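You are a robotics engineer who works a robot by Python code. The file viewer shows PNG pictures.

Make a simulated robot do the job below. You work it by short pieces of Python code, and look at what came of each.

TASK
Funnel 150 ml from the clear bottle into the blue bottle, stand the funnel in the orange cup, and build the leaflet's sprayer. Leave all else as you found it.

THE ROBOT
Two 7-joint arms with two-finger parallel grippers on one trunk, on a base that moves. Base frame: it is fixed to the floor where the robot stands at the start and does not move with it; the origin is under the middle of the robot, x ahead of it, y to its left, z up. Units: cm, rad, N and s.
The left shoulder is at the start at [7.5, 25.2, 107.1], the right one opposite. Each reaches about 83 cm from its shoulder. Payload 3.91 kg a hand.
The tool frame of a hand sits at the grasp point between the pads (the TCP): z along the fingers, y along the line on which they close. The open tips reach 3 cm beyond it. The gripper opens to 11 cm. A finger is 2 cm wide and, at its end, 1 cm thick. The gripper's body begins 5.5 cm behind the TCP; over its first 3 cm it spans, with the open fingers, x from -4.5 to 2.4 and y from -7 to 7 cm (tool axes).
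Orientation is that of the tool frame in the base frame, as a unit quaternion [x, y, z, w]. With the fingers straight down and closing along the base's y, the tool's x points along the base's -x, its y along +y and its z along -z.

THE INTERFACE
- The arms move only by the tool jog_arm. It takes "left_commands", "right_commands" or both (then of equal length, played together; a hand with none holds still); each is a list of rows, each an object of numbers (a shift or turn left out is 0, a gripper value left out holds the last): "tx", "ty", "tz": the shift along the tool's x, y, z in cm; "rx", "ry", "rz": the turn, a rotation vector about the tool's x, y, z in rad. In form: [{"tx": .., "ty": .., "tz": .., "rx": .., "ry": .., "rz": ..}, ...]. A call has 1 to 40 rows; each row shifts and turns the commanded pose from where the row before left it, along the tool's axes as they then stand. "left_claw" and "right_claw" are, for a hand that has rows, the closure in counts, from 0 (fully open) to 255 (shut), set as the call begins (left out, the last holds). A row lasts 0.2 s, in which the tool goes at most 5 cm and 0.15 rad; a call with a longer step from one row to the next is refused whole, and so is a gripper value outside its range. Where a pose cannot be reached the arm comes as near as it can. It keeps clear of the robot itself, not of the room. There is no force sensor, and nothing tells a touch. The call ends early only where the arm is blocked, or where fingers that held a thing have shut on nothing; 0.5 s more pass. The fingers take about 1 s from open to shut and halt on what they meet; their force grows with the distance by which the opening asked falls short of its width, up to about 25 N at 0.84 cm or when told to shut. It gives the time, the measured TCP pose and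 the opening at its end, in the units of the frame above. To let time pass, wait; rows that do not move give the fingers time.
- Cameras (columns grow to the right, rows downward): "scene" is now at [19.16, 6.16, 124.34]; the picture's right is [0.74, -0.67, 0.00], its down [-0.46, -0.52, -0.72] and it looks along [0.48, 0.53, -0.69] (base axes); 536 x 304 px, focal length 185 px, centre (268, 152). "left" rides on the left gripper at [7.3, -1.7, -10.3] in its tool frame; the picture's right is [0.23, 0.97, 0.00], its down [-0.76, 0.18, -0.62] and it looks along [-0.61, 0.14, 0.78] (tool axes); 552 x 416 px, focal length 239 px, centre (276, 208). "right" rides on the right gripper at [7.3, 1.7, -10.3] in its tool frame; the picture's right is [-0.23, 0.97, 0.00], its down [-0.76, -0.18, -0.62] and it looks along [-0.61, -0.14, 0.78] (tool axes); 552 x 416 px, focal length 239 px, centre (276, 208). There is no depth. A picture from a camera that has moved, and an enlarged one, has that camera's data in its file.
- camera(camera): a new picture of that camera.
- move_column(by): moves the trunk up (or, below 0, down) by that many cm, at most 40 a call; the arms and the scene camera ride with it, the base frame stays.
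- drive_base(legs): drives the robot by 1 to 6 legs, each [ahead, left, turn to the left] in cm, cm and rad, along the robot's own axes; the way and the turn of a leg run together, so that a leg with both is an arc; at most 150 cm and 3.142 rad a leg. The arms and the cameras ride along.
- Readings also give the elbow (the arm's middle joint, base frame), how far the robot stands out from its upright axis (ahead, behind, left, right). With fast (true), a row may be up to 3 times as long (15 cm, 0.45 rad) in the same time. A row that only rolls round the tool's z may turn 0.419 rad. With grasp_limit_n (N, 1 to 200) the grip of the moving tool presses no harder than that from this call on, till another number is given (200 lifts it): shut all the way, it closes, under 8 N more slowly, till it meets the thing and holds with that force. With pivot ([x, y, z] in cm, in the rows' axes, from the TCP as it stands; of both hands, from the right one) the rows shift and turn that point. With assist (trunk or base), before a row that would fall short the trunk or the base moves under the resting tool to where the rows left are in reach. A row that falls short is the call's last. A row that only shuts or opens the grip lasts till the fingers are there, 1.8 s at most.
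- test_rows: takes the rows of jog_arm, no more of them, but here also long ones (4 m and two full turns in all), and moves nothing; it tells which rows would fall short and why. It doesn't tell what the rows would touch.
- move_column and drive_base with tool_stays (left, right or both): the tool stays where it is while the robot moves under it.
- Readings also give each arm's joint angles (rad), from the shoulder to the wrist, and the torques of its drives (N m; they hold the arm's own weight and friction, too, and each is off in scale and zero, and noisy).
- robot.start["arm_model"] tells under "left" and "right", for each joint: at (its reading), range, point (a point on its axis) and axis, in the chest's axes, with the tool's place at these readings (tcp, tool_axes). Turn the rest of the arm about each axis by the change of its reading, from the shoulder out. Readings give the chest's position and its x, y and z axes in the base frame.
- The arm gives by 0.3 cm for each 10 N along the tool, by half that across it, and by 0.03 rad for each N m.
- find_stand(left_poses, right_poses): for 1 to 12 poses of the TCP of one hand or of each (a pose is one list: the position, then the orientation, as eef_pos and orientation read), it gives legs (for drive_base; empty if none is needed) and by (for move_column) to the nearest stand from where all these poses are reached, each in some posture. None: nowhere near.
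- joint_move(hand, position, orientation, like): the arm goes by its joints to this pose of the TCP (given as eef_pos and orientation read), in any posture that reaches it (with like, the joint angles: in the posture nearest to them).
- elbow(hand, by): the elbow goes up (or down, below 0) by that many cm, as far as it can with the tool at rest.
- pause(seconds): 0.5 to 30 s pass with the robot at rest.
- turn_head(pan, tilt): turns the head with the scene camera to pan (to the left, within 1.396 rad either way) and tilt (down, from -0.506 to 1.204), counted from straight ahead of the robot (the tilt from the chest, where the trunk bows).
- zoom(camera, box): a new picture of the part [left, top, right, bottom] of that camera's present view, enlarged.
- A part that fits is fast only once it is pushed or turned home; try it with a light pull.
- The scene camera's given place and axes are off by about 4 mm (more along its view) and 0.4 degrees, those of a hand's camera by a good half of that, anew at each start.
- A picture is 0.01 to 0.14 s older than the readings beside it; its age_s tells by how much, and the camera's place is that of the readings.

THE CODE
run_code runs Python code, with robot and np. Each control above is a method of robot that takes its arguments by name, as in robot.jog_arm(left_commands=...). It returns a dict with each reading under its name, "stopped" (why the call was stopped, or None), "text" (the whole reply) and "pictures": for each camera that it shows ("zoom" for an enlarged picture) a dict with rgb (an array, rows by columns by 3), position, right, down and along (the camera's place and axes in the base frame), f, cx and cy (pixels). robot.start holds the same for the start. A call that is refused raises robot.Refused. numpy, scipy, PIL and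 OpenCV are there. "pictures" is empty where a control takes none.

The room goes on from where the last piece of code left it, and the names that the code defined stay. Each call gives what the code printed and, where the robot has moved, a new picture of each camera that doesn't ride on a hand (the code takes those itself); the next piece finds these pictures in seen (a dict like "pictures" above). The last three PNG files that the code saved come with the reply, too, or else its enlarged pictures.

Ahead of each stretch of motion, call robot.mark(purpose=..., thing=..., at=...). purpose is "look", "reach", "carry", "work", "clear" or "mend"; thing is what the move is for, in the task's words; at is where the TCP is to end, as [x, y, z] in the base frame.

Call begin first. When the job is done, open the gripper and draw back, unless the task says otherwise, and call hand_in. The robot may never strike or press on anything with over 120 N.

Request:
begin()

```text
The code runs in /workdir/runs/start0.
time_s: 0.0
left_eef_pos: [19.33, 60.75, 106.06]
left_orientation: [0.0, 1.0, 0.001, -0.001]
left_grip_width: 11.01
left_joint angles: [1.56, 2.334, -0.859, 1.929, 2.026, -1.686, -0.241]
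left_joint torques: [-1.34, 9.09, 7.64, -2.91, 0.11, 0.03, 0.06]
left_elbow: [-9.43, 50.76, 120.04]
right_eef_pos: [43.83, -34.47, 109.81]
right_orientation: [0.002, 1.0, 0.001, 0.0]
right_grip_width: 10.98
right_joint angles: [0.201, 2.232, 0.653, 1.855, 2.217, -1.576, 0.62]
right_joint torques: [10.88, 7.76, 6.5, -4.31, 0.07, 0.05, -0.01]
right_elbow: [17.31, -50.2, 126.87]
trunk travel left (down, up): [-33.5, 17.9]
robot x, y, heading: [0.21, -0.4, 0.002]
stands out: [48.9, 31.0, 67.7, 58.4]
chest position: [5.89, -0.08, 108.18]
chest axes: [[0.851, 0.0, -0.5252], [0.0, 1.0, 0.0], [0.5252, 0.0, 0.851]]
head pan, tilt: [0.838, 0.768]
at 0 s; pictures: scene
```

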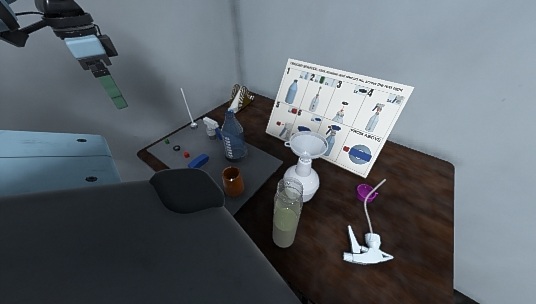

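```python
print(robot.start.keys())
print(robot.start['arm_model'])
p=robot.start['pictures']['scene']
print({k:v for k,v in p.items() if k!='rgb'})
r=robot.zoom(camera='scene',box=[260,50,420,180])
print(r['text'])
r2=robot.zoom(camera='scene',box=[130,80,290,210])
r3=robot.zoom(camera='scene',box=[250,120,410,280])
```

```text
dict_keys(['stopped', 'text', 'time_s', 'left_eef_pos', 'left_orientation', 'left_grip_width', 'left_joint angles', 'left_joint torques', 'left_elbow', 'right_eef_pos', 'right_orientation', 'right_grip_width', 'right_joint angles', 'right_joint torques', 'right_elbow', 'trunk travel left (down, up)', 'robot x, y, heading', 'stands out', 'chest position', 'chest axes', 'head pan, tilt', 'pictures', 'arm_model'])
{'left': {'at': [1.5612, 2.33438, -0.858, 1.92859, 2.02563, -1.68651, -0.24086], 'range': [[-1.15192, 2.96706], [-0.40143, 2.56563], [-2.56563, 2.56563], [0.03491, 2.51327], [-2.86234, 2.86234], [-2.00713, 2.00713], [-3.00197, 3.00197]], 'point': [[2.0, 18.2, 0.0], [2.0, 25.2, 0.0], [-4.9, 32.41, 0.07], [-19.35, 50.81, 2.17], [-13.25, 55.72, 8.82], [2.63, 60.67, 21.46], [5.52, 60.68, 16.78]], 'axis': [[0.0, -1.0, 0.0], [0.0097, 0.0, 1.0], [0.6915, -0.7224, -0.0067], [0.4651, 0.4522, -0.7611], [-0.7599, -0.2371, -0.6052], [0.2037, -0.9711, 0.1247], [-0.5254, -0.001, 0.8509]], 'slides': [False, False, False, False, False, False, False], 'tcp': [12.61, 60.69, 5.29], 'tool_axes': [[-0.8509, -0.0003, -0.5254], [-0.0007, 1.0, 0.0007], [0.5254, 0.001, -0.8509]]}, 'right': {'at': [0.20019, 2.23263, 0.65258, 1.85494, 2.21744, -1.57656, 0.61924], 'range': [[-1.15192, 2.96706], [-0.40143, 2.56563], [-2.56563, 2.56563], [0.03491, 2.51327], [-2.86234, 2.86234], [-2.00713, 2.00713], [-3.00197, 3.00197]], 'point': [[2.0, -18.2, 0.0], [2.0, -25.2, 0.0],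 [0.78, -33.08, 6.01], [-0.02, -50.33, 21.93], [6.99, -46.6, 28.45], [21.41, -34.49, 37.51], [24.3, -34.49, 32.83]], 'axis': [[0.0, -1.0, 0.0], [-0.98, 0.0, -0.1989], [-0.1222, -0.7888, 0.6023], [-0.7198, 0.4883, 0.4935], [0.6902, 0.5794, 0.4335], [0.4929, -0.8151, 0.3046], [0.5258, 0.0001, -0.8506]], 'slides': [False, False, False, False, False, False, False], 'tcp': [31.4, -34.49, 21.34], 'tool_axes': [[-0.8506, 0.0013, -0.5258], [0.0011, 1.0, 0.0008], [0.5258, 0.0001, -0.8506]]}}
{'position': array([ 19.16,   6.16, 124.34]), 'right': array([ 0.7426, -0.6697,  0.    ]), 'down': array([-0.4649, -0.5155, -0.7198]), 'along': array([ 0.4821,  0.5346, -0.6941]), 'f': 185.2, 'cx': 268.0, 'cy': 152.0, 'age_s': 0.044}
2.34 times; it has an f, cx and cy of its own
at 0 s; pictures: 002_zoom.png, 003_zoom.png, 004_zoom.png
```

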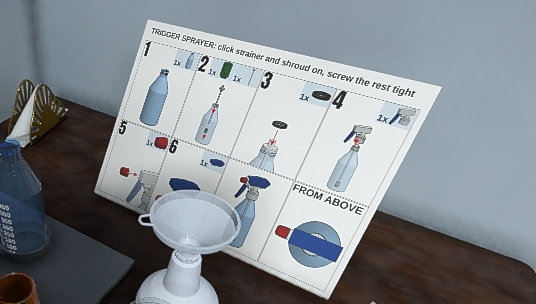

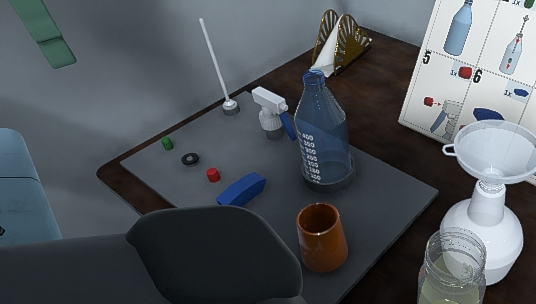

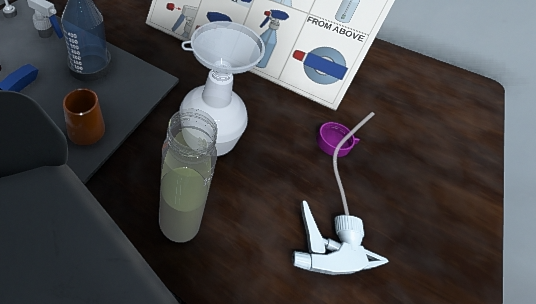

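```python
from PIL import Image
def zs(cam,box,name,scale=2):
    r=robot.zoom(camera=cam,box=box)
    p=r['pictures']['zoom']
    im=Image.fromarray(p['rgb'])
    im=im.resize((int(im.width*scale),int(im.height*scale)),Image.LANCZOS)
    im.save(name)
    return p
a=zs('scene',[278,60,358,120],'a.png')
b=zs('scene',[330,68,415,135],'b.png')
c=zs('scene',[262,95,345,160],'c.png')
print({k:v for k,v in a.items() if k!='rgb'},a['rgb'].shape)
```

```text
{'position': array([ 19.16,   6.16, 124.34]), 'right': array([ 0.7426, -0.6697,  0.    ]), 'down': array([-0.4649, -0.5155, -0.7198]), 'along': array([ 0.4821,  0.5346, -0.6941]), 'f': 938.2, 'cx': 14.7, 'cy': 466.1, 'age_s': 0.044} (304, 536, 3)
at 0 s; pictures: a.png, b.png, c.png
```

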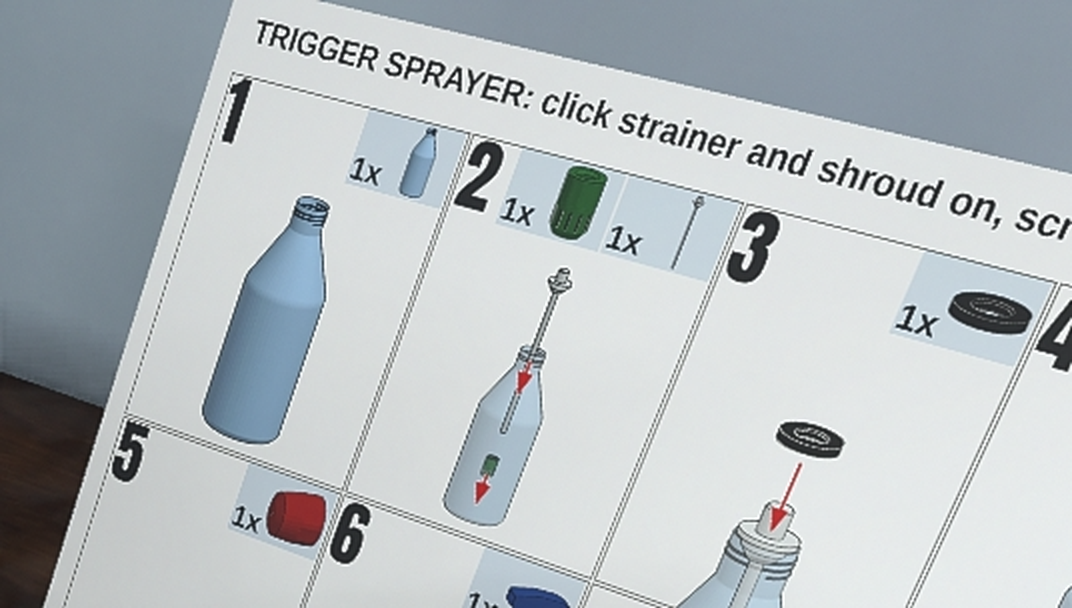

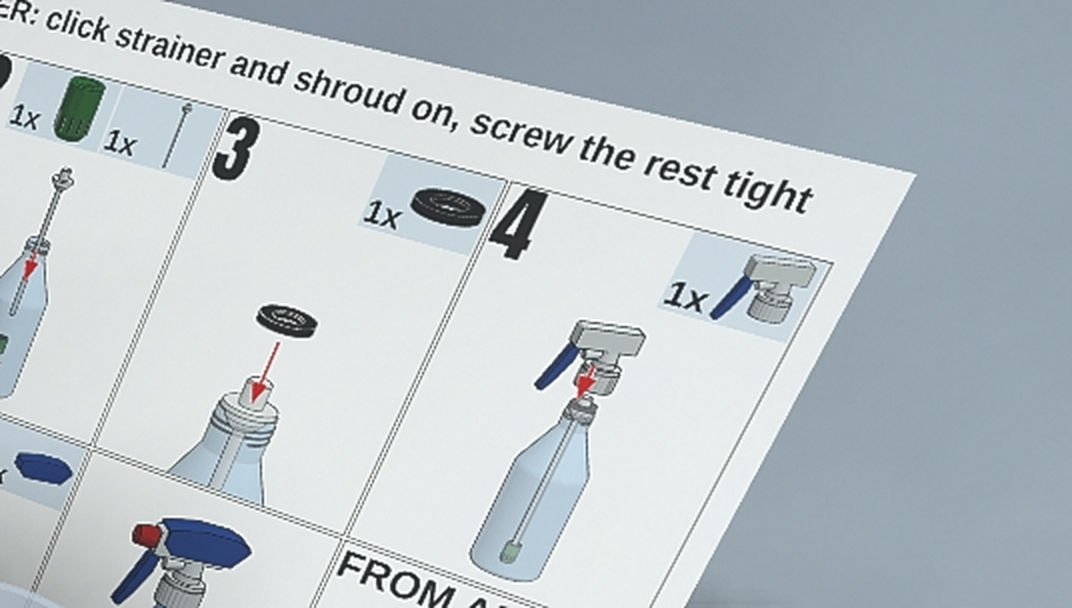

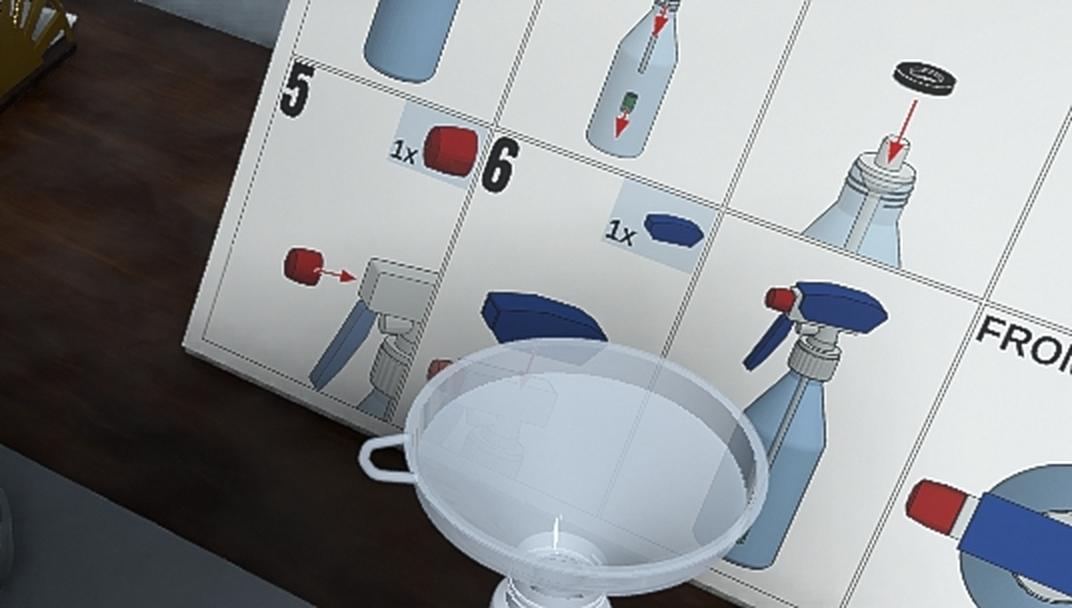

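```python
a=zs('scene',[150,115,235,175],'a.png')
b=zs('scene',[190,95,270,165],'b.png')
L=robot.camera(camera='left')['pictures']['left']
R=robot.camera(camera='right')['pictures']['right']
Image.fromarray(np.hstack([L['rgb'],R['rgb']])).save('c.png')
print({k:v for k,v in L.items() if k!='rgb'})
print({k:v for k,v in R.items() if k!='rgb'})
```

```text
{'position': array([ 11.93,  58.81, 116.3 ]), 'right': array([-0.2274,  0.9738,  0.0017]), 'down': array([0.7615, 0.1767, 0.6237]), 'along': array([ 0.6071,  0.143 , -0.7817]), 'f': 239.3, 'cx': 276.0, 'cy': 208.0, 'age_s': 0.039}
{'position': array([ 36.49, -32.72, 120.08]), 'right': array([ 2.302e-01,  9.731e-01, -3.000e-04]), 'down': array([ 0.7612, -0.1799,  0.623 ]), 'along': array([ 0.6063, -0.1436, -0.7823]), 'f': 239.3, 'cx': 276.0, 'cy': 208.0, 'age_s': 0.02}
at 0 s; pictures: a.png, b.png, c.png
```

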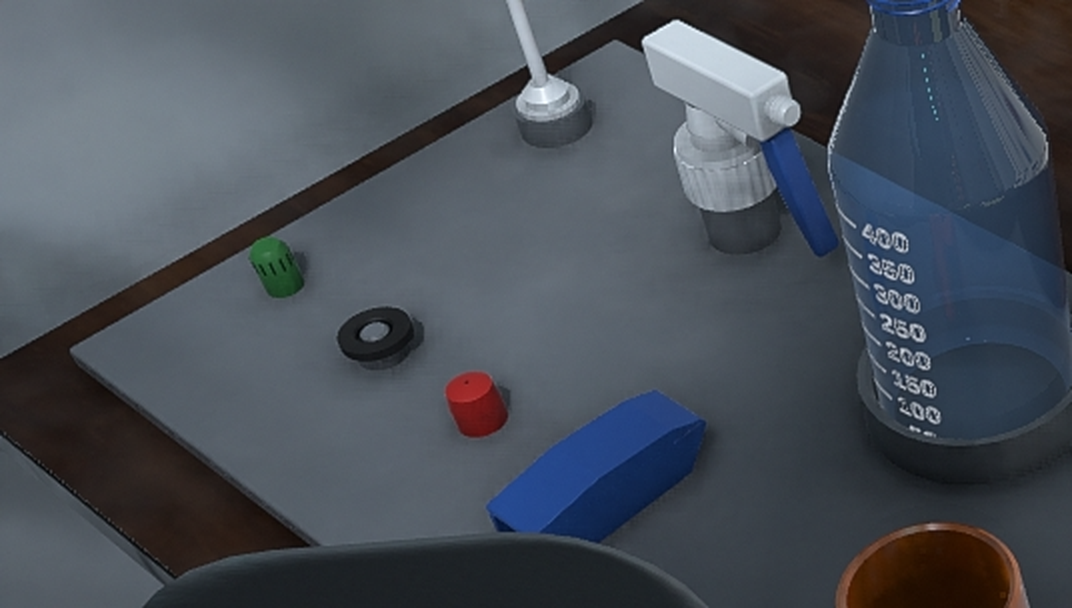

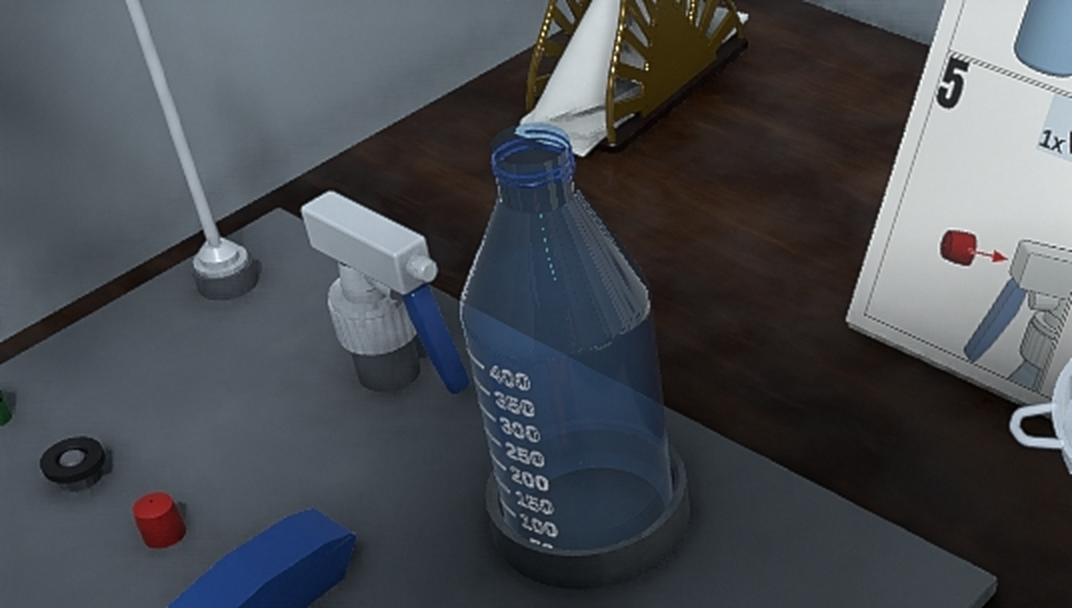

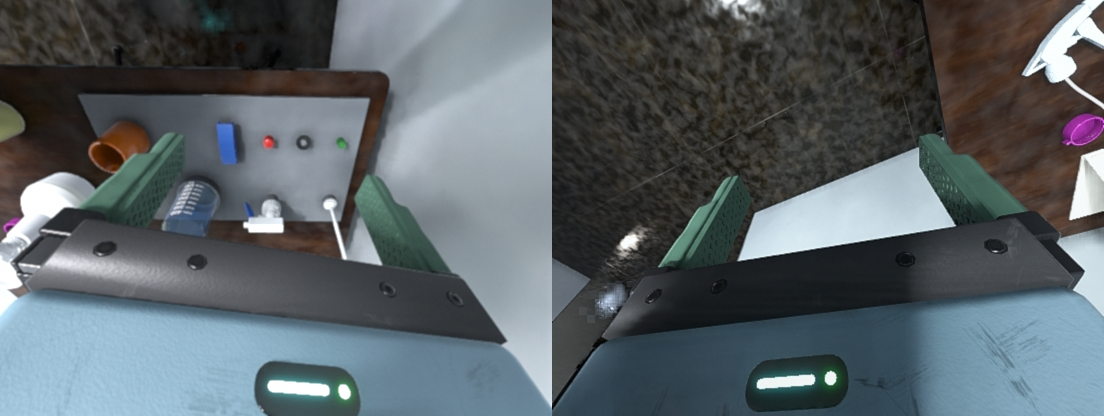

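```python
from scipy.spatial.transform import Rotation as Rot
import cv2
from PIL import ImageDraw
P={}
def grid(p,name,scale=2,step=50):
    im=Image.fromarray(p['rgb'])
    im=im.resize((int(im.width*scale),int(im.height*scale)),Image.LANCZOS)
    im.save(name)
def Z(cam,box,key,scale=2):
    r=robot.zoom(camera=cam,box=[float(b) for b in box]) if box is not None else robot.camera(camera=cam)
    p=r['pictures']['zoom' if box is not None else cam]
    p['s']=scale
    P[key]=p
    grid(p,key+'.png',scale)
    return p
def ray(p,u,v):
    if isinstance(p,str): p=P[p]
    s=p.get('s',1)
    u=u/s; v=v/s
    d=p['along']+p['right']*(u-p['cx'])/p['f']+p['down']*(v-p['cy'])/p['f']
    return np.array(p['position'],float),d/np.linalg.norm(d)
def proj(p,X):
    if isinstance(p,str): p=P[p]
    s=p.get('s',1)
    d=np.array(X,float)-p['position']
    return np.stack([(p['cx']+p['f']*(d@p['right'])/(d@p['along']))*s,(p['cy']+p['f']*(d@p['down'])/(d@p['along']))*s],-1)
def onz(p,u,v,z):
    o,d=ray(p,u,v); return o+d*(z-o[2])/d[2]
def tri(*obs):
    A=np.zeros((3,3));b=np.zeros(3);rs=[]
    for p,u,v in obs:
        o,d=ray(p,u,v);M=np.eye(3)-np.outer(d,d);A+=M;b+=M@o;rs.append((o,M))
    X=np.linalg.solve(A,b)
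    return X.round(2),[round(float(np.linalg.norm(M@(X-o))),2) for o,M in rs]
np.set_printoptions(suppress=True,precision=3)
Z('scene',[150,115,235,175],'s1')
Z('left',[205,100,365,240],'l1')
Z('left',[60,80,240,245],'l2')
```

```text
at 0 s; pictures: s1.png, l1.png, l2.png
```

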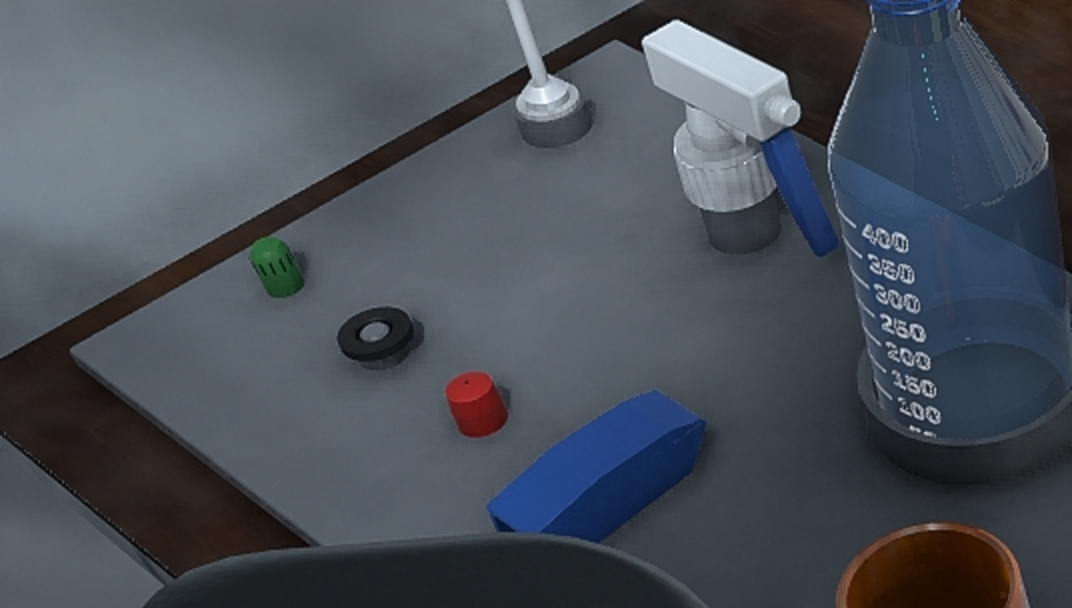

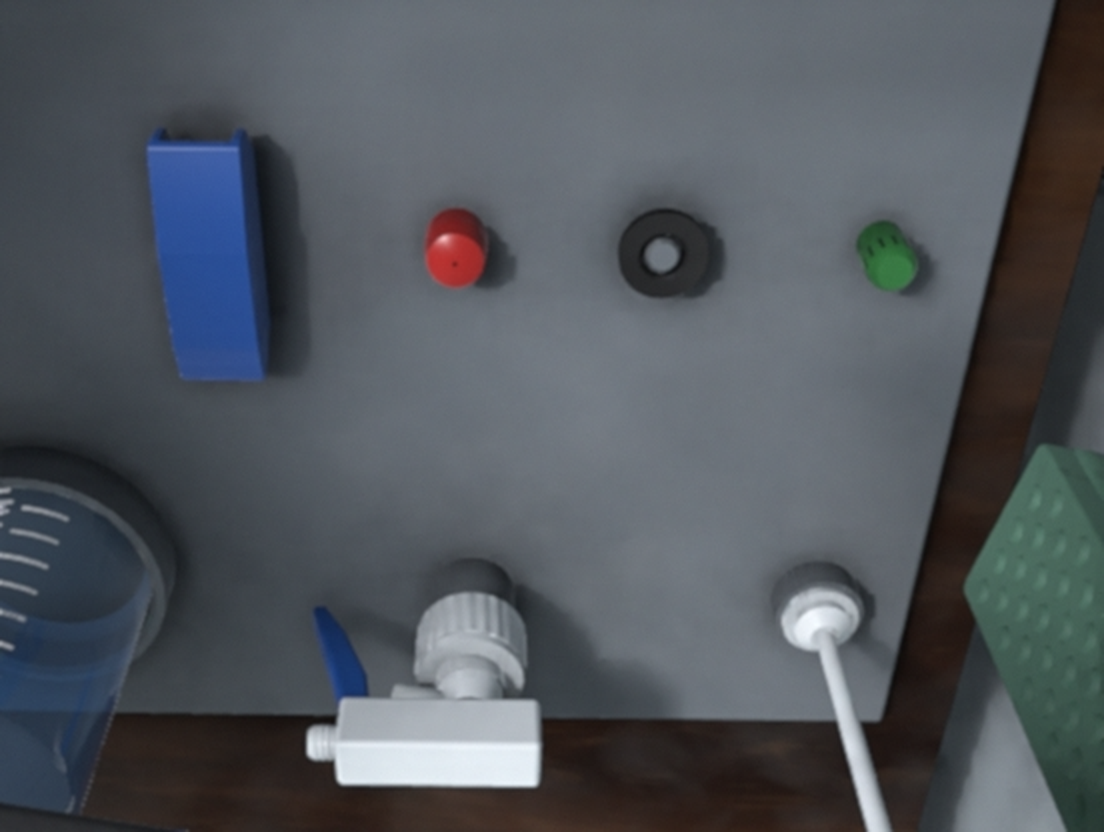

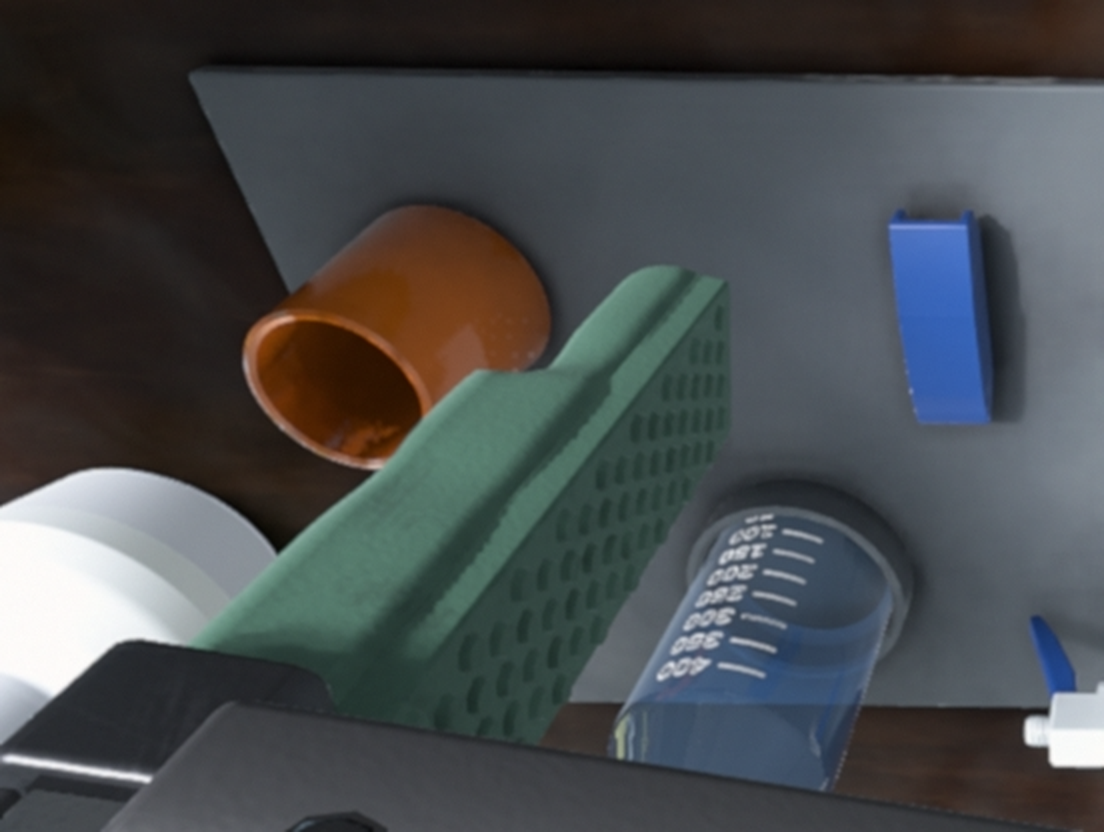

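```python
print('nozzle top',tri(('s1',466,382),('l1',454,264)))
print('gasket peg',tri(('s1',374,330),('l1',661,256)))
print('strainer top',tri(('s1',267,247),('l1',893,269)))
print('mat corner far',tri(('s1',614,40),('l1',882,720)))
print('tube base',tri(('s1',541,82),('l1',824,637)))
print('head nozzle tip',tri(('s1',790,113),('l1',308,743)))
print('head top back near',tri(('s1',642,38),('l1',541,743)))
print('head top back far',tri(('s1',677,20),('l1',539,785)))
print('head top front near',tri(('s1',752,96),('l1',336,743)))
print('head top front far',tri(('s1',788,74),('l1',338,784)))
print('shroud far l',tri(('s1',655,391),('l1',263,379)))
print('shroud far r',tri(('s1',705,421),('l1',181,379)))
print('shroud near l',tri(('s1',487,508),('l1',240,147)))
Z('scene',[265,125,340,205],'s2')
Z('scene',[255,170,325,255],'s3')
Z('scene',[205,135,290,205],'s4')
```

```text
nozzle top (array([28.94, 61.52, 77.77]), [0.24, 0.24])
gasket peg (array([27.73, 67.42, 76.96]), [0.28, 0.28])
strainer top (array([26.41, 73.95, 77.59]), [0.35, 0.35])
mat corner far (array([44.49, 81.77, 75.17]), [0.16, 0.16])
tube base (array([39.28, 76.84, 77.82]), [0.18, 0.18])
head nozzle tip (array([42.59, 59.94, 83.78]), [0.12, 0.12])
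head top back near (array([40.49, 66.86, 84.42]), [0.2, 0.2])
head top back far (array([42.17, 67.22, 84.39]), [0.12, 0.12])
head top front near (array([41.67, 60.74, 84.55]), [0.11, 0.11])
head top front far (array([43.36, 61.07, 84.55]), [0.11, 0.11])
shroud far l (array([33.78, 56.65, 77.76]), [0.18, 0.18])
shroud far r (array([34.39, 54.22, 77.67]), [0.17, 0.17])
shroud near l (array([26.87, 55.17, 77.93]), [0.2, 0.2])
at 0 s; pictures: s2.png, s3.png, s4.png
```

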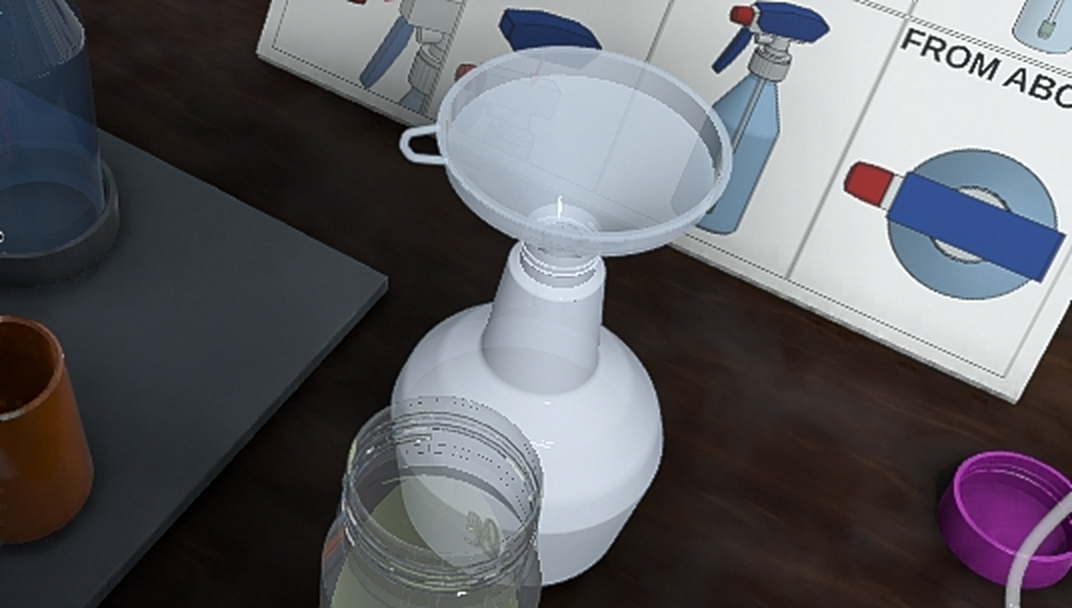

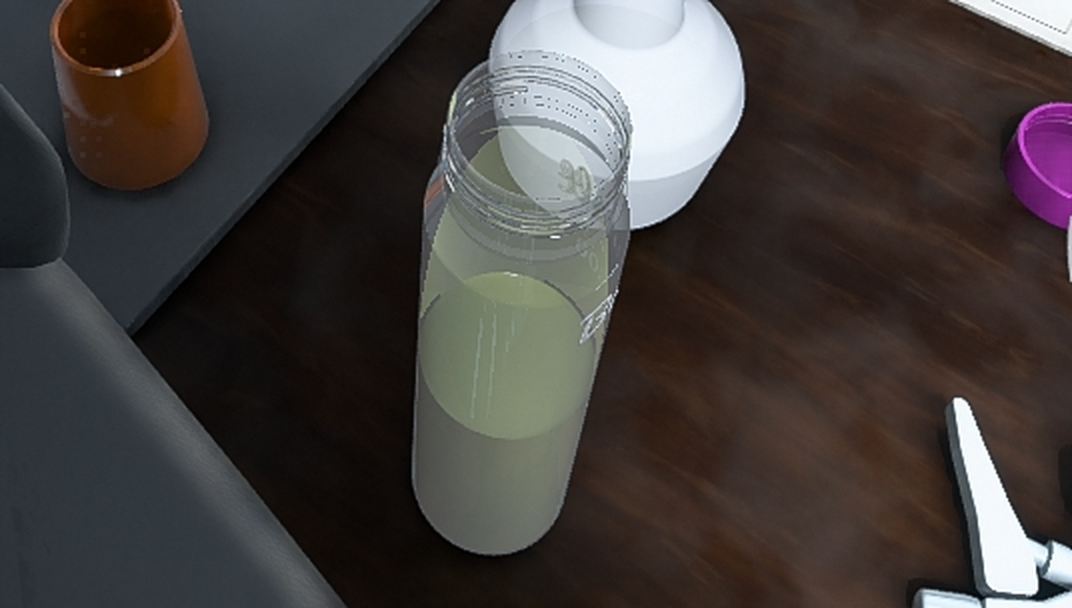

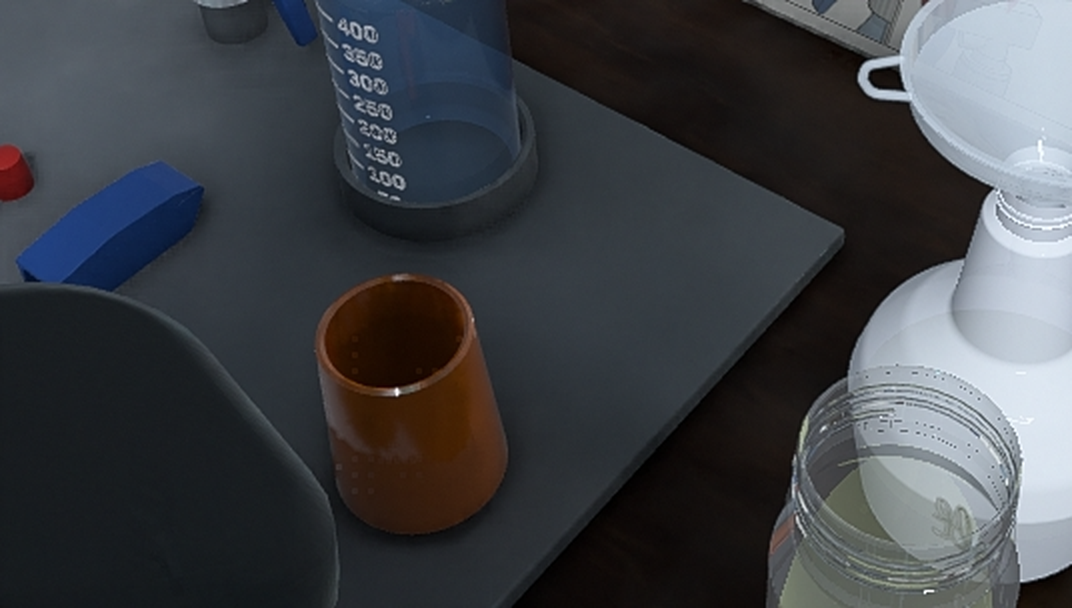

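```python
Z('scene',None,'s0',2)
Z('left',None,'l0',2)
Z('left',[0,70,130,300],'l3',2)
print('mat corner R far',onz('s4',844,232,75.4))
print('mat corner L near',onz('s1',71,349,75.4))
print('mat corner R near',onz('l2',190,74,75.4))
for n,uv in dict(tl=(272,304),tfl=(480,186),tfr=(908,326),tnr=(906,600),lf1=(532,266),lf2=(730,356)).items(): print(n,onz('s0',*uv,74.8))
```

```text
mat corner R far [53.78 36.48 75.4 ]
mat corner L near [19.286 76.319 75.4  ]
mat corner R near [28.406 30.532 75.4  ]
tl [15.792 78.384 74.8  ]
tfl [74.364 91.437 74.8  ]
tfr [99.858 -5.176 74.8  ]
tnr [ 52.427 -15.163  74.8  ]
lf1 [60.834 53.66  74.8  ]
lf2 [69.362 13.105 74.8  ]
at 0 s; pictures: s0.png, l0.png, l3.png
```

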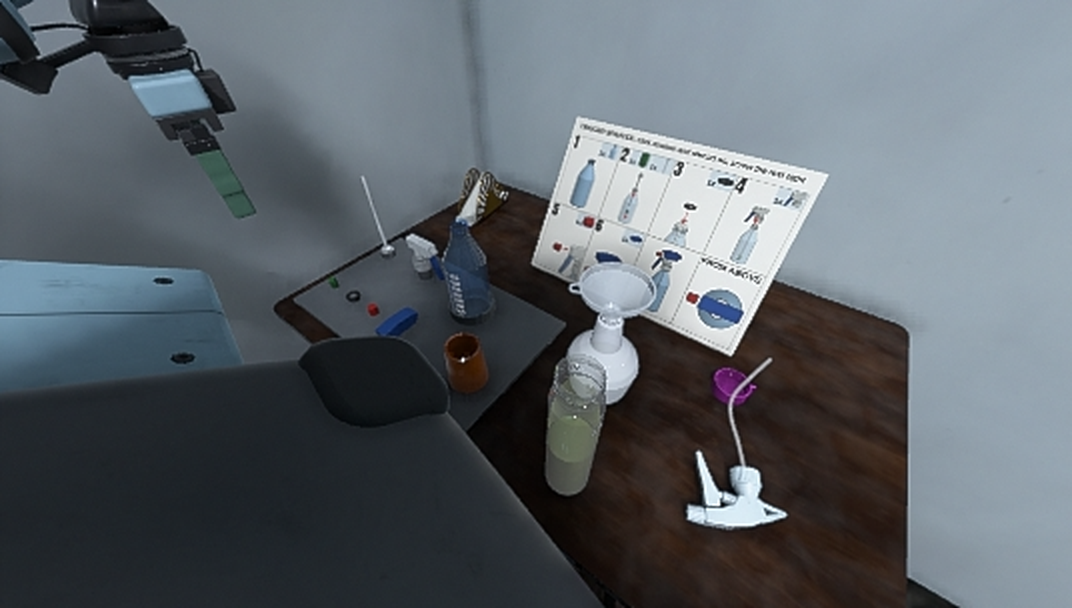

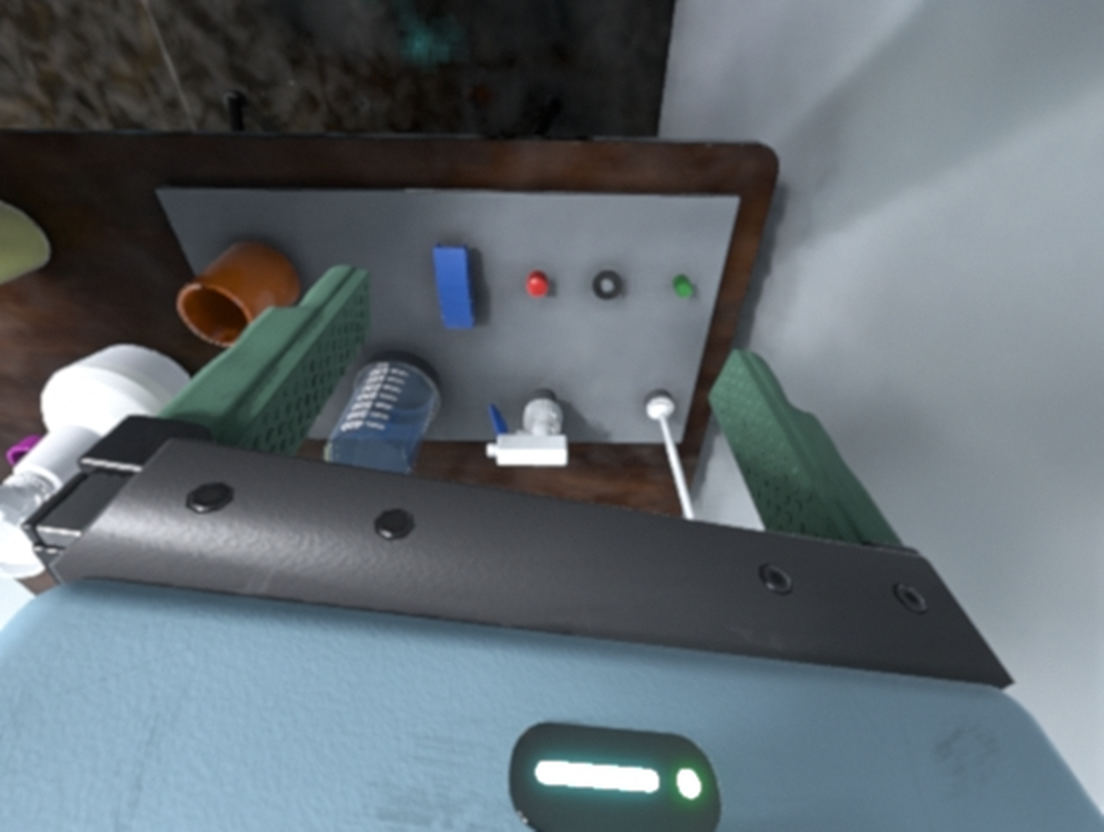

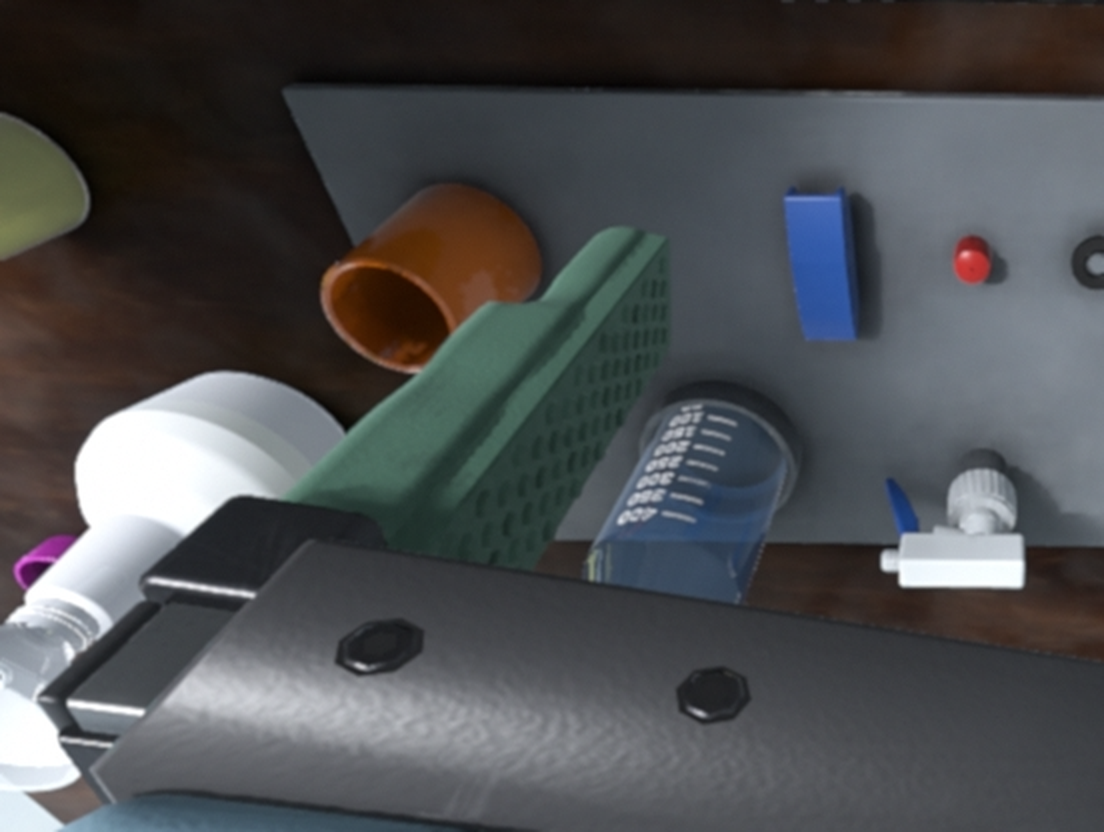

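```python
print('left wall',onz('l0',659,130,0),onz('l0',675,2,0))
print('table edge',onz('l0',2,130,74.8),onz('l0',740,141,74.8),onz('l0',778,180,74.8),onz('l0',700,480,74.8))
print('back wall',onz('s0',910,578,0),onz('s0',955,606,0))
from scipy.optimize import least_squares
def fitcirc(obs,x0,fixz=None,fixr=None):
    # obs: list of (key,u,v) points on a horizontal circle
    def res(x):
        cx,cy,z,r=x
        if fixz is not None: z=fixz
        if fixr is not None: r=fixr
        out=[]
        th=np.linspace(0,2*np.pi,1441)
        C=np.stack([cx+r*np.cos(th),cy+r*np.sin(th),z+0*th],1)
        for k,u,v in obs:
            q=onz(k,u,v,z); dd=q[:2]-[cx,cy]
            n=np.linalg.norm(dd)
            o,d=ray(k,u,v)
            nn=np.array([dd[0]/n,dd[1]/n,0]); t=np.array([-nn[1],nn[0],0])
            m=np.cross(d,t); m/=np.linalg.norm(m)
            out.append((n-r)*abs(m@nn))
        return out+[1e-4*(x[2]-x0[2]),1e-4*(x[3]-x0[3])]
    s=least_squares(res,x0)
    x=s.x.copy()
    if fixz is not None: x[2]=fixz
    if fixr is not None: x[3]=fixr
    return x.round(2),np.round(s.fun[:-2],2)
def O(k,pts): return [(k,u,v) for u,v in pts]
print('cup rim',fitcirc(O('s4',[(316,345),(405,274),(476,320),(398,396),(345,292),(450,372),(340,383)])+O('l2',[(243,355),(300,308),(380,470),(430,410),(290,435),(380,338)]),[35,37,83,3]))
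print('cup base',fitcirc(O('s4',[(410,534),(507,455),(345,508),(480,507)])+O('l2',[(420,205),(551,320),(500,235),(535,275)]),[35,37,75.8,3],fixz=75.8))
print('holder top',fitcirc(O('s4',[(334,150),(420,209),(536,135),(500,186),(360,192)])+O('l2',[(790,497),(903,590),(870,530),(700,560)]),[44,52,77,4]))
print('clear base',fitcirc(O('s3',[(412,480),(425,522),(495,555),(545,538),(565,505),(460,549)]),[38,18,74.8,3],fixz=75.2))
print('white base',fitcirc(O('l3',[(230,371),(300,390),(340,422),(190,380)])+O('s3',[(640,227),(680,212),(705,190)]),[52,24,74.8,5],fixz=75.2))
```

```text
left wall [22.129 84.52   0.   ] [ 2.239 79.98   0.   ]
table edge [26.765 19.991 74.8  ] [14.852 74.253 74.8  ] [16.666 78.473 74.8  ] [49.911 86.63  74.8  ]
back wall [109.18  -46.852   0.   ] [110.702 -56.281   0.   ]
cup rim (array([33.87, 38.07, 83.51,  2.58]), array([-0.08,  0.05,  0.11, -0.04,  0.05, -0.05, -0.14,  0.05,  0.17,
       -0.07, -0.06, -0.08,  0.08]))
cup base (array([33.87, 38.16, 75.8 ,  2.9 ]), array([-0.21,  0.16,  0.08, -0.15,  0.22, -0.05, -0.01, -0.1 ]))
holder top (array([43.17, 50.49, 77.42,  4.18]), array([-0.06, -0.19,  0.15, -0.12, -0.21,  0.41, -0.19,  0.23, -0.03]))
clear base (array([35.19, 17.93, 75.2 ,  2.86]), array([-0.04,  0.07, -0.06,  0.02,  0.  , -0.  ]))
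white base (array([49.27, 24.76, 75.2 ,  4.75]), array([ 0.02,  0.04, -0.06,  0.12, -0.17, -0.08,  0.1 ]))
at 0 s; pictures: none, as the robot has not moved
```

```python
TH=0.21
Rt=Rot.from_rotvec([0,0,TH]).as_matrix()
def T(p): return (Rt.T@np.array(p,float))   # base->table
def B(p): return (Rt@np.array(p,float))
for u in (0,100,200,300,400,500):
    print(u,onz('l0',u,0,0),onz('l0',u,0,25),T(onz('l0',u,130,0)))
print('foot',T(onz('l0',235,92,3)),T(onz('l0',552,100,3)))
def onaxis(k,u,v,xy):
    o,d=ray(k,u,v); t=((np.array(xy)-o[:2])@d[:2])/(d[:2]@d[:2]); q=o+t*d
    return q.round(2), round(float(np.linalg.norm(q[:2]-xy)),2)
print('funnel rim ctr',onaxis('s2',584,141,[49.27,24.76]))
fr=O('s2',[(437,125),(570,46),(732,160),(600,240),(470,72),(680,82),(700,215),(490,207)])
for z in (96,97,98,99): print(fitcirc(fr,[49,24,z,5],fixz=z))
cr=O('s3',[(448,118),(530,50),(632,135),(545,205),(470,72),(600,75),(610,185),(475,178)])
for z in (93,94,95,96,97): print(fitcirc(cr,[35,18,z,2.5],fixz=z))
lr=O('s3',[(420,350),(508,272),(595,355),(508,439),(445,412),(570,415),(445,297),(570,296)])
for z in (83,84,85,86,87): print(fitcirc(lr,[35,18,z,2.5],fixz=z))
Z('right',None,'r0',2)
Z('scene',[170,80,270,165],'s5')
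p=Z('left',[0,0,340,120],'l4')
Image.fromarray(np.clip((p['rgb']/255.)**0.5*255,0,255).astype('uint8')).resize((1104,832)).save('l4.png')
```

```text
0 [ 30.13  -40.643   0.   ] [ 26.218 -19.265  25.   ] [ 41.919 -60.453   0.   ]
100 [ 25.966 -22.816   0.   ] [22.949 -5.27  25.   ] [ 41.516 -39.472   0.   ]
200 [21.8  -4.98  0.  ] [19.678  8.732 25.   ] [ 41.114 -18.478   0.   ]
300 [17.631 12.866  0.   ] [16.405 22.742 25.   ] [40.711  2.529  0.   ]
400 [13.46  30.721  0.   ] [13.131 36.759 25.   ] [40.308 23.549  0.   ]
500 [ 9.287 48.586  0.   ] [ 9.855 50.784 25.   ] [39.904 44.582  0.   ]
foot [34.016 -6.877  3.   ] [34.133 55.412  3.   ]
funnel rim ctr (array([49.3 , 24.71, 94.46]), 0.06)
(array([47.88, 23.92, 96.  ,  4.45]), array([-0.01,  0.04, -0.  ,  0.01, -0.01, -0.03,  0.01, -0.  ]))
(array([46.87, 23.29, 97.  ,  4.29]), array([-0.01,  0.04, -0.  ,  0.01, -0.01, -0.03,  0.01, -0.  ]))
(array([45.86, 22.66, 98.  ,  4.13]), array([-0.01,  0.04, -0.  ,  0.  , -0.01, -0.03,  0.01, -0.  ]))
(array([56.52, 27.93, 99.  , 13.78]), array([ 0.55, -2.72, -0.39,  2.17, -1.17, -2.33,  1.12,  2.09]))
(array([37.38, 19.53, 93.  ,  2.63]), array([-0.02,  0.03, -0.02,  0.  ,  0.01, -0.02,  0.03, -0.  ]))
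(array([36.8 , 19.1 , 94.  ,  2.54]), array([-0.02,  0.03, -0.02,  0.  ,  0.01, -0.02,  0.03, -0.  ]))
(array([36.22, 18.68, 95.  ,  2.46]), array([-0.02,  0.03, -0.02,  0.  ,  0.01, -0.02,  0.03, -0.  ]))
(array([35.64, 18.25, 96.  ,  2.38]), array([-0.02,  0.03, -0.02,  0.  ,  0.01, -0.02,  0.03, -0.  ]))
(array([35.06, 17.82, 97.  ,  2.29]), array([-0.02,  0.03, -0.02,  0.  ,  0.01, -0.02,  0.03, -0.  ]))
(array([35.87, 18.38, 83.  ,  2.85]), array([ 0.02, -0.01, -0.02,  0.01,  0.07, -0.08, -0.09,  0.1 ]))
(array([35.47, 18.09, 84.  ,  2.79]), array([ 0.02, -0.01, -0.02,  0.01,  0.07, -0.07, -0.09,  0.1 ]))
(array([35.06, 17.79, 85.  ,  2.72]), array([ 0.02, -0.  , -0.02,  0.01,  0.06, -0.07, -0.09,  0.1 ]))
(array([34.66, 17.5 , 86.  ,  2.65]), array([ 0.02, -0.  , -0.02,  0.01,  0.06, -0.07, -0.08,  0.09]))
(array([34.25, 17.2 , 87.  ,  2.58]), array([ 0.02, -0.  , -0.02,  0.01,  0.06, -0.07, -0.08,  0.09]))
at 0 s; pictures: r0.png, s5.png, l4.png
```

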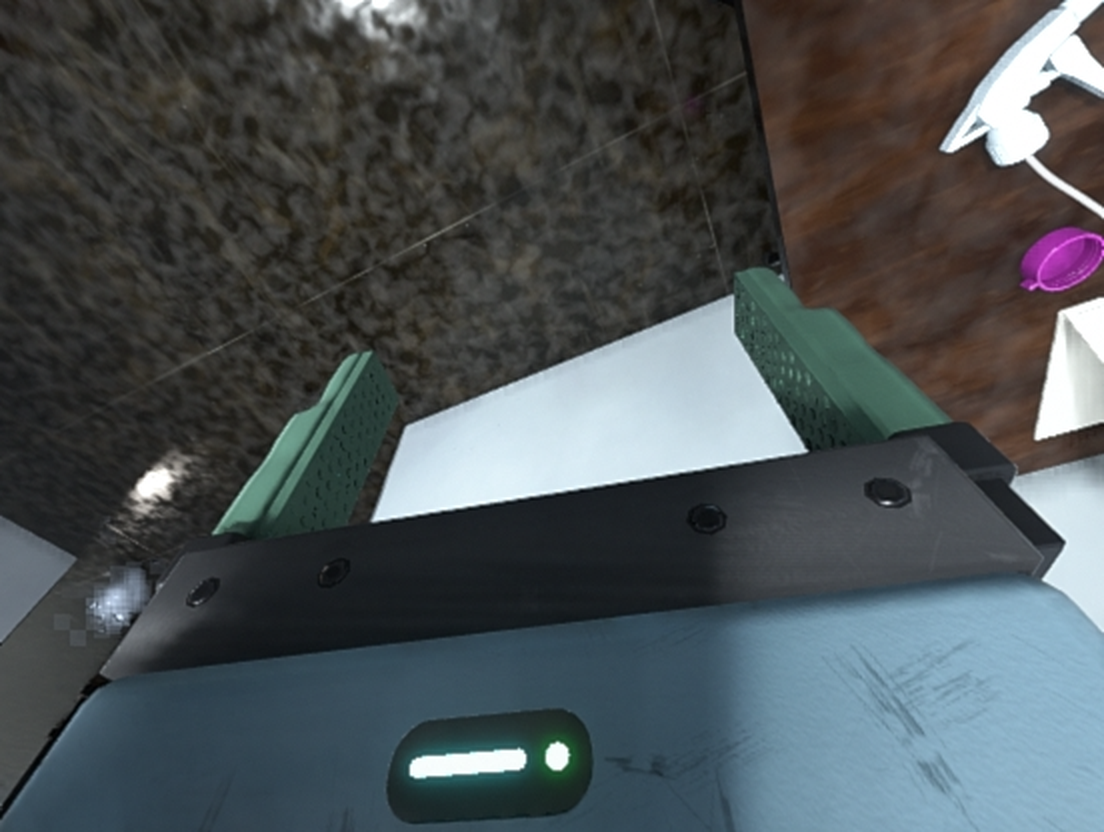

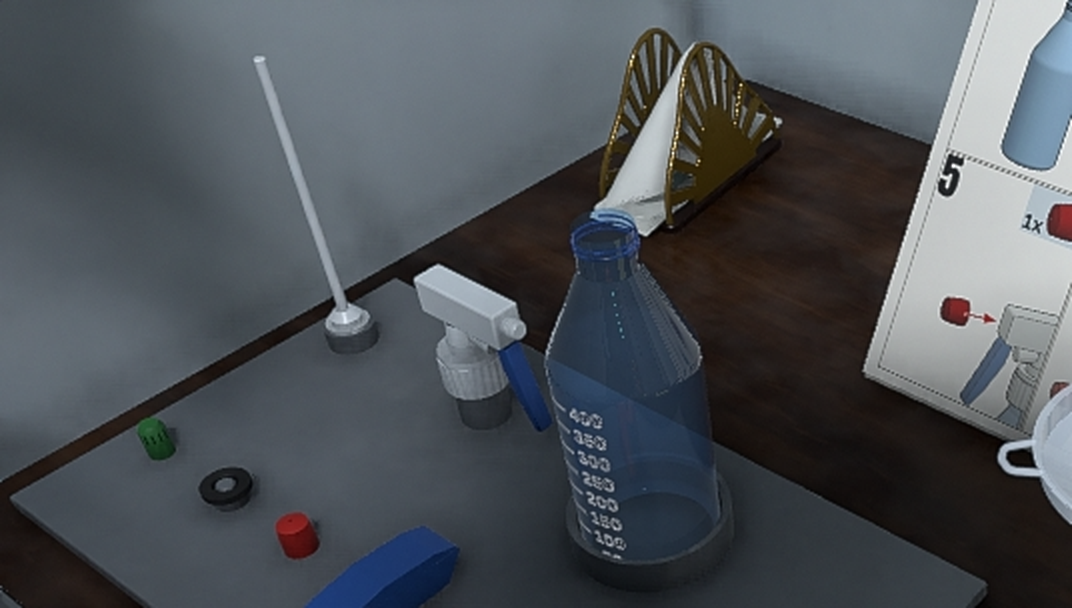

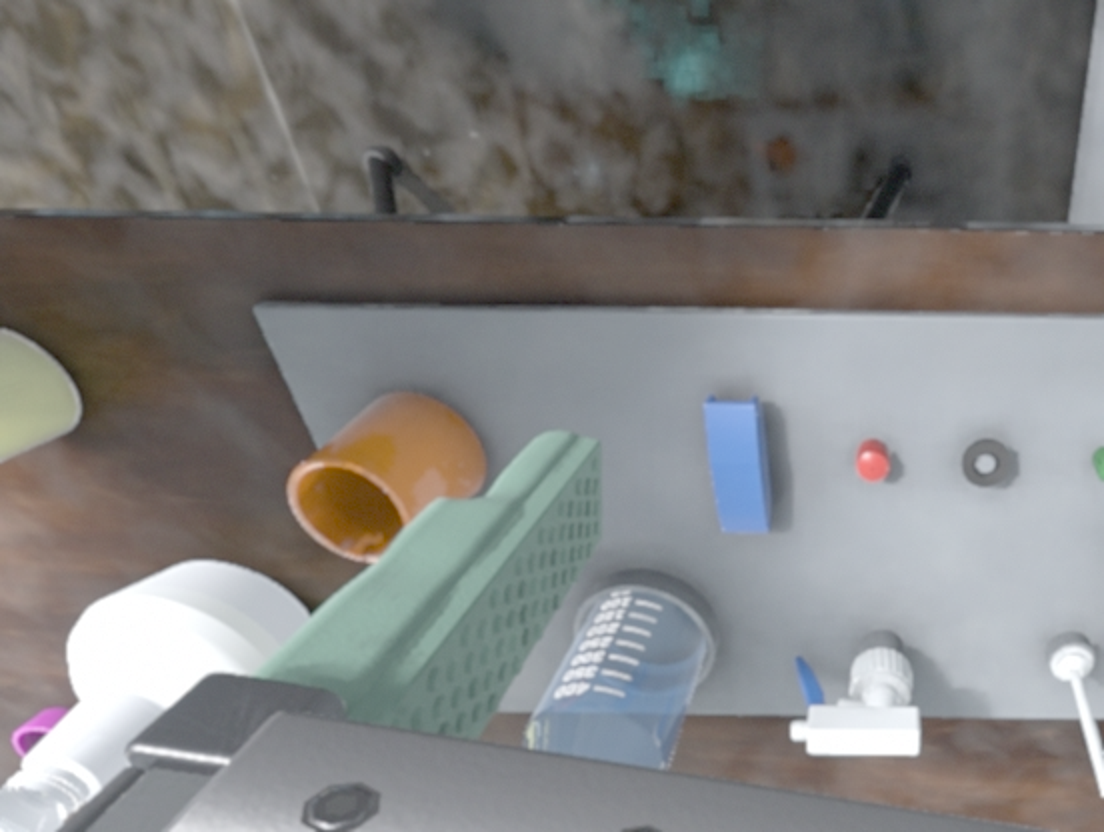

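```python
AM=robot.start['arm_model']
S=dict(robot.start)
def fk_chest(h,q):
    m=AM[h]; R=np.eye(3); t=np.zeros(3); pts=[];axs=[]
    for i in range(7):
        p=R@np.array(m['point'][i])+t; a=R@np.array(m['axis'][i]); a/=np.linalg.norm(a)
        pts.append(p);axs.append(a)
        th=q[i]-m['at'][i]
        K=np.array([[0,-a[2],a[1]],[a[2],0,-a[0]],[-a[1],a[0],0]])
        Ri=np.eye(3)+np.sin(th)*K+(1-np.cos(th))*K@K
        R=Ri@R; t=Ri@(t-p)+p
    return R@np.array(m['tcp'])+t, R@np.array(m['tool_axes']).T, np.array(pts),np.array(axs)
def chest(S): return np.array(S['chest position'],float),np.array(S['chest axes'],float).T
def fk(h,q,ch):
    p,R,pts,axs=fk_chest(h,q); c,C=ch
    return C@p+c,C@R,pts@C.T+c,axs@C.T
for h in ('left','right'):
    p,R,pts,_=fk(h,S[h+'_joint angles'],chest(S)); print(p,S[h+'_eef_pos'],pts[3],S[h+'_elbow'])
    print(fk_chest(h,np.zeros(7))[2],fk_chest(h,np.zeros(7))[3],fk_chest(h,np.zeros(7))[:2])
def ik(h,p,R,q0,ch,it=100,cen=0.0):
    rg=np.array(AM[h]['range']); q=np.array(q0,float); mid=rg.mean(1); half=(rg[:,1]-rg[:,0])/2
    for k in range(it):
        pp,RR,pts,axs=fk(h,q,ch)
        e=np.r_[(p-pp)/30,Rot.from_matrix(R@RR.T).as_rotvec()]
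        if np.linalg.norm(e)<3e-4 and (cen==0 or k>it*0.6): break
        J=np.vstack([np.cross(axs,pp-pts).T/30,axs.T])
        Ji=J.T@np.linalg.inv(J@J.T+1e-3*np.eye(6))
        dq=Ji@e
        if cen and k<it*0.6: dq+= (np.eye(7)-Ji@J)@(-cen*((q-mid)/half)**5)
        n=np.abs(dq).max()
        if n>0.3: dq*=0.3/n
        q=np.clip(q+dq,rg[:,0]+0.02,rg[:,1]-0.02)
    return q,np.linalg.norm(e)
print('blue top',onaxis('s5',605,232,[43.17,50.49]),'tube top',onaxis('s5',259,60,[39.28,76.84]),'tab',T(onz('s2',402,145,94.3)))
r=robot.test_rows(left_commands=[{'tx':-10,'tz':5}]); print(r)
```

```text
[ 19.408  60.595 106.003] [19.33, 60.75, 106.06] [ -9.413  50.739 120.202] [-9.43, 50.76, 120.04]
[[  2.     18.2     0.   ]
 [  2.     25.2     0.   ]
 [  2.002  25.199  -9.98 ]
 [  4.999  25.196 -33.278]
 [  1.994  25.199 -43.102]
 [  1.985  25.194 -63.993]
 [  1.985  25.198 -69.493]] [[ 0. -1.  0.]
 [ 1.  0. -0.]
 [ 0.  0.  1.]
 [ 0. -1.  0.]
 [ 0.  0.  1.]
 [-0. -1.  0.]
 [ 0.  0.  1.]] (array([  1.978,  25.194, -82.995]), array([[-1.,  0., -0.],
       [ 0.,  1., -0.],
       [ 0., -0., -1.]]))
[ 43.829 -34.571 109.883] [43.83, -34.47, 109.81] [ 17.369 -50.423 126.847] [17.31, -50.2, 126.87]
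[[  2.    -18.2     0.   ]
 [  2.    -25.2     0.   ]
 [  2.    -25.195  -9.985]
 [  5.006 -25.205 -33.279]
 [  2.004 -25.198 -43.105]
 [  2.008 -25.197 -64.002]
 [  2.006 -25.196 -69.502]] [[ 0. -1.  0.]
 [-1.  0. -0.]
 [ 0. -0. -1.]
 [ 0. -1.  0.]
 [ 0. -0. -1.]
 [ 0. -1.  0.]
 [ 0. -0. -1.]] (array([  2.004, -25.199, -83.009]), array([[-1., -0.,  0.],
       [-0.,  1., -0.],
       [-0., -0., -1.]]))
blue top (array([43.31, 50.41, 93.82]), 0.16) tube top (array([39.41, 76.8 , 93.56]), 0.14) tab [49.934 18.606 94.3  ]
{'stopped': None, 'text': 'every row is in reach', 'every row is in reach': '', 'pictures': {}}
at 0 s; pictures: scene
```

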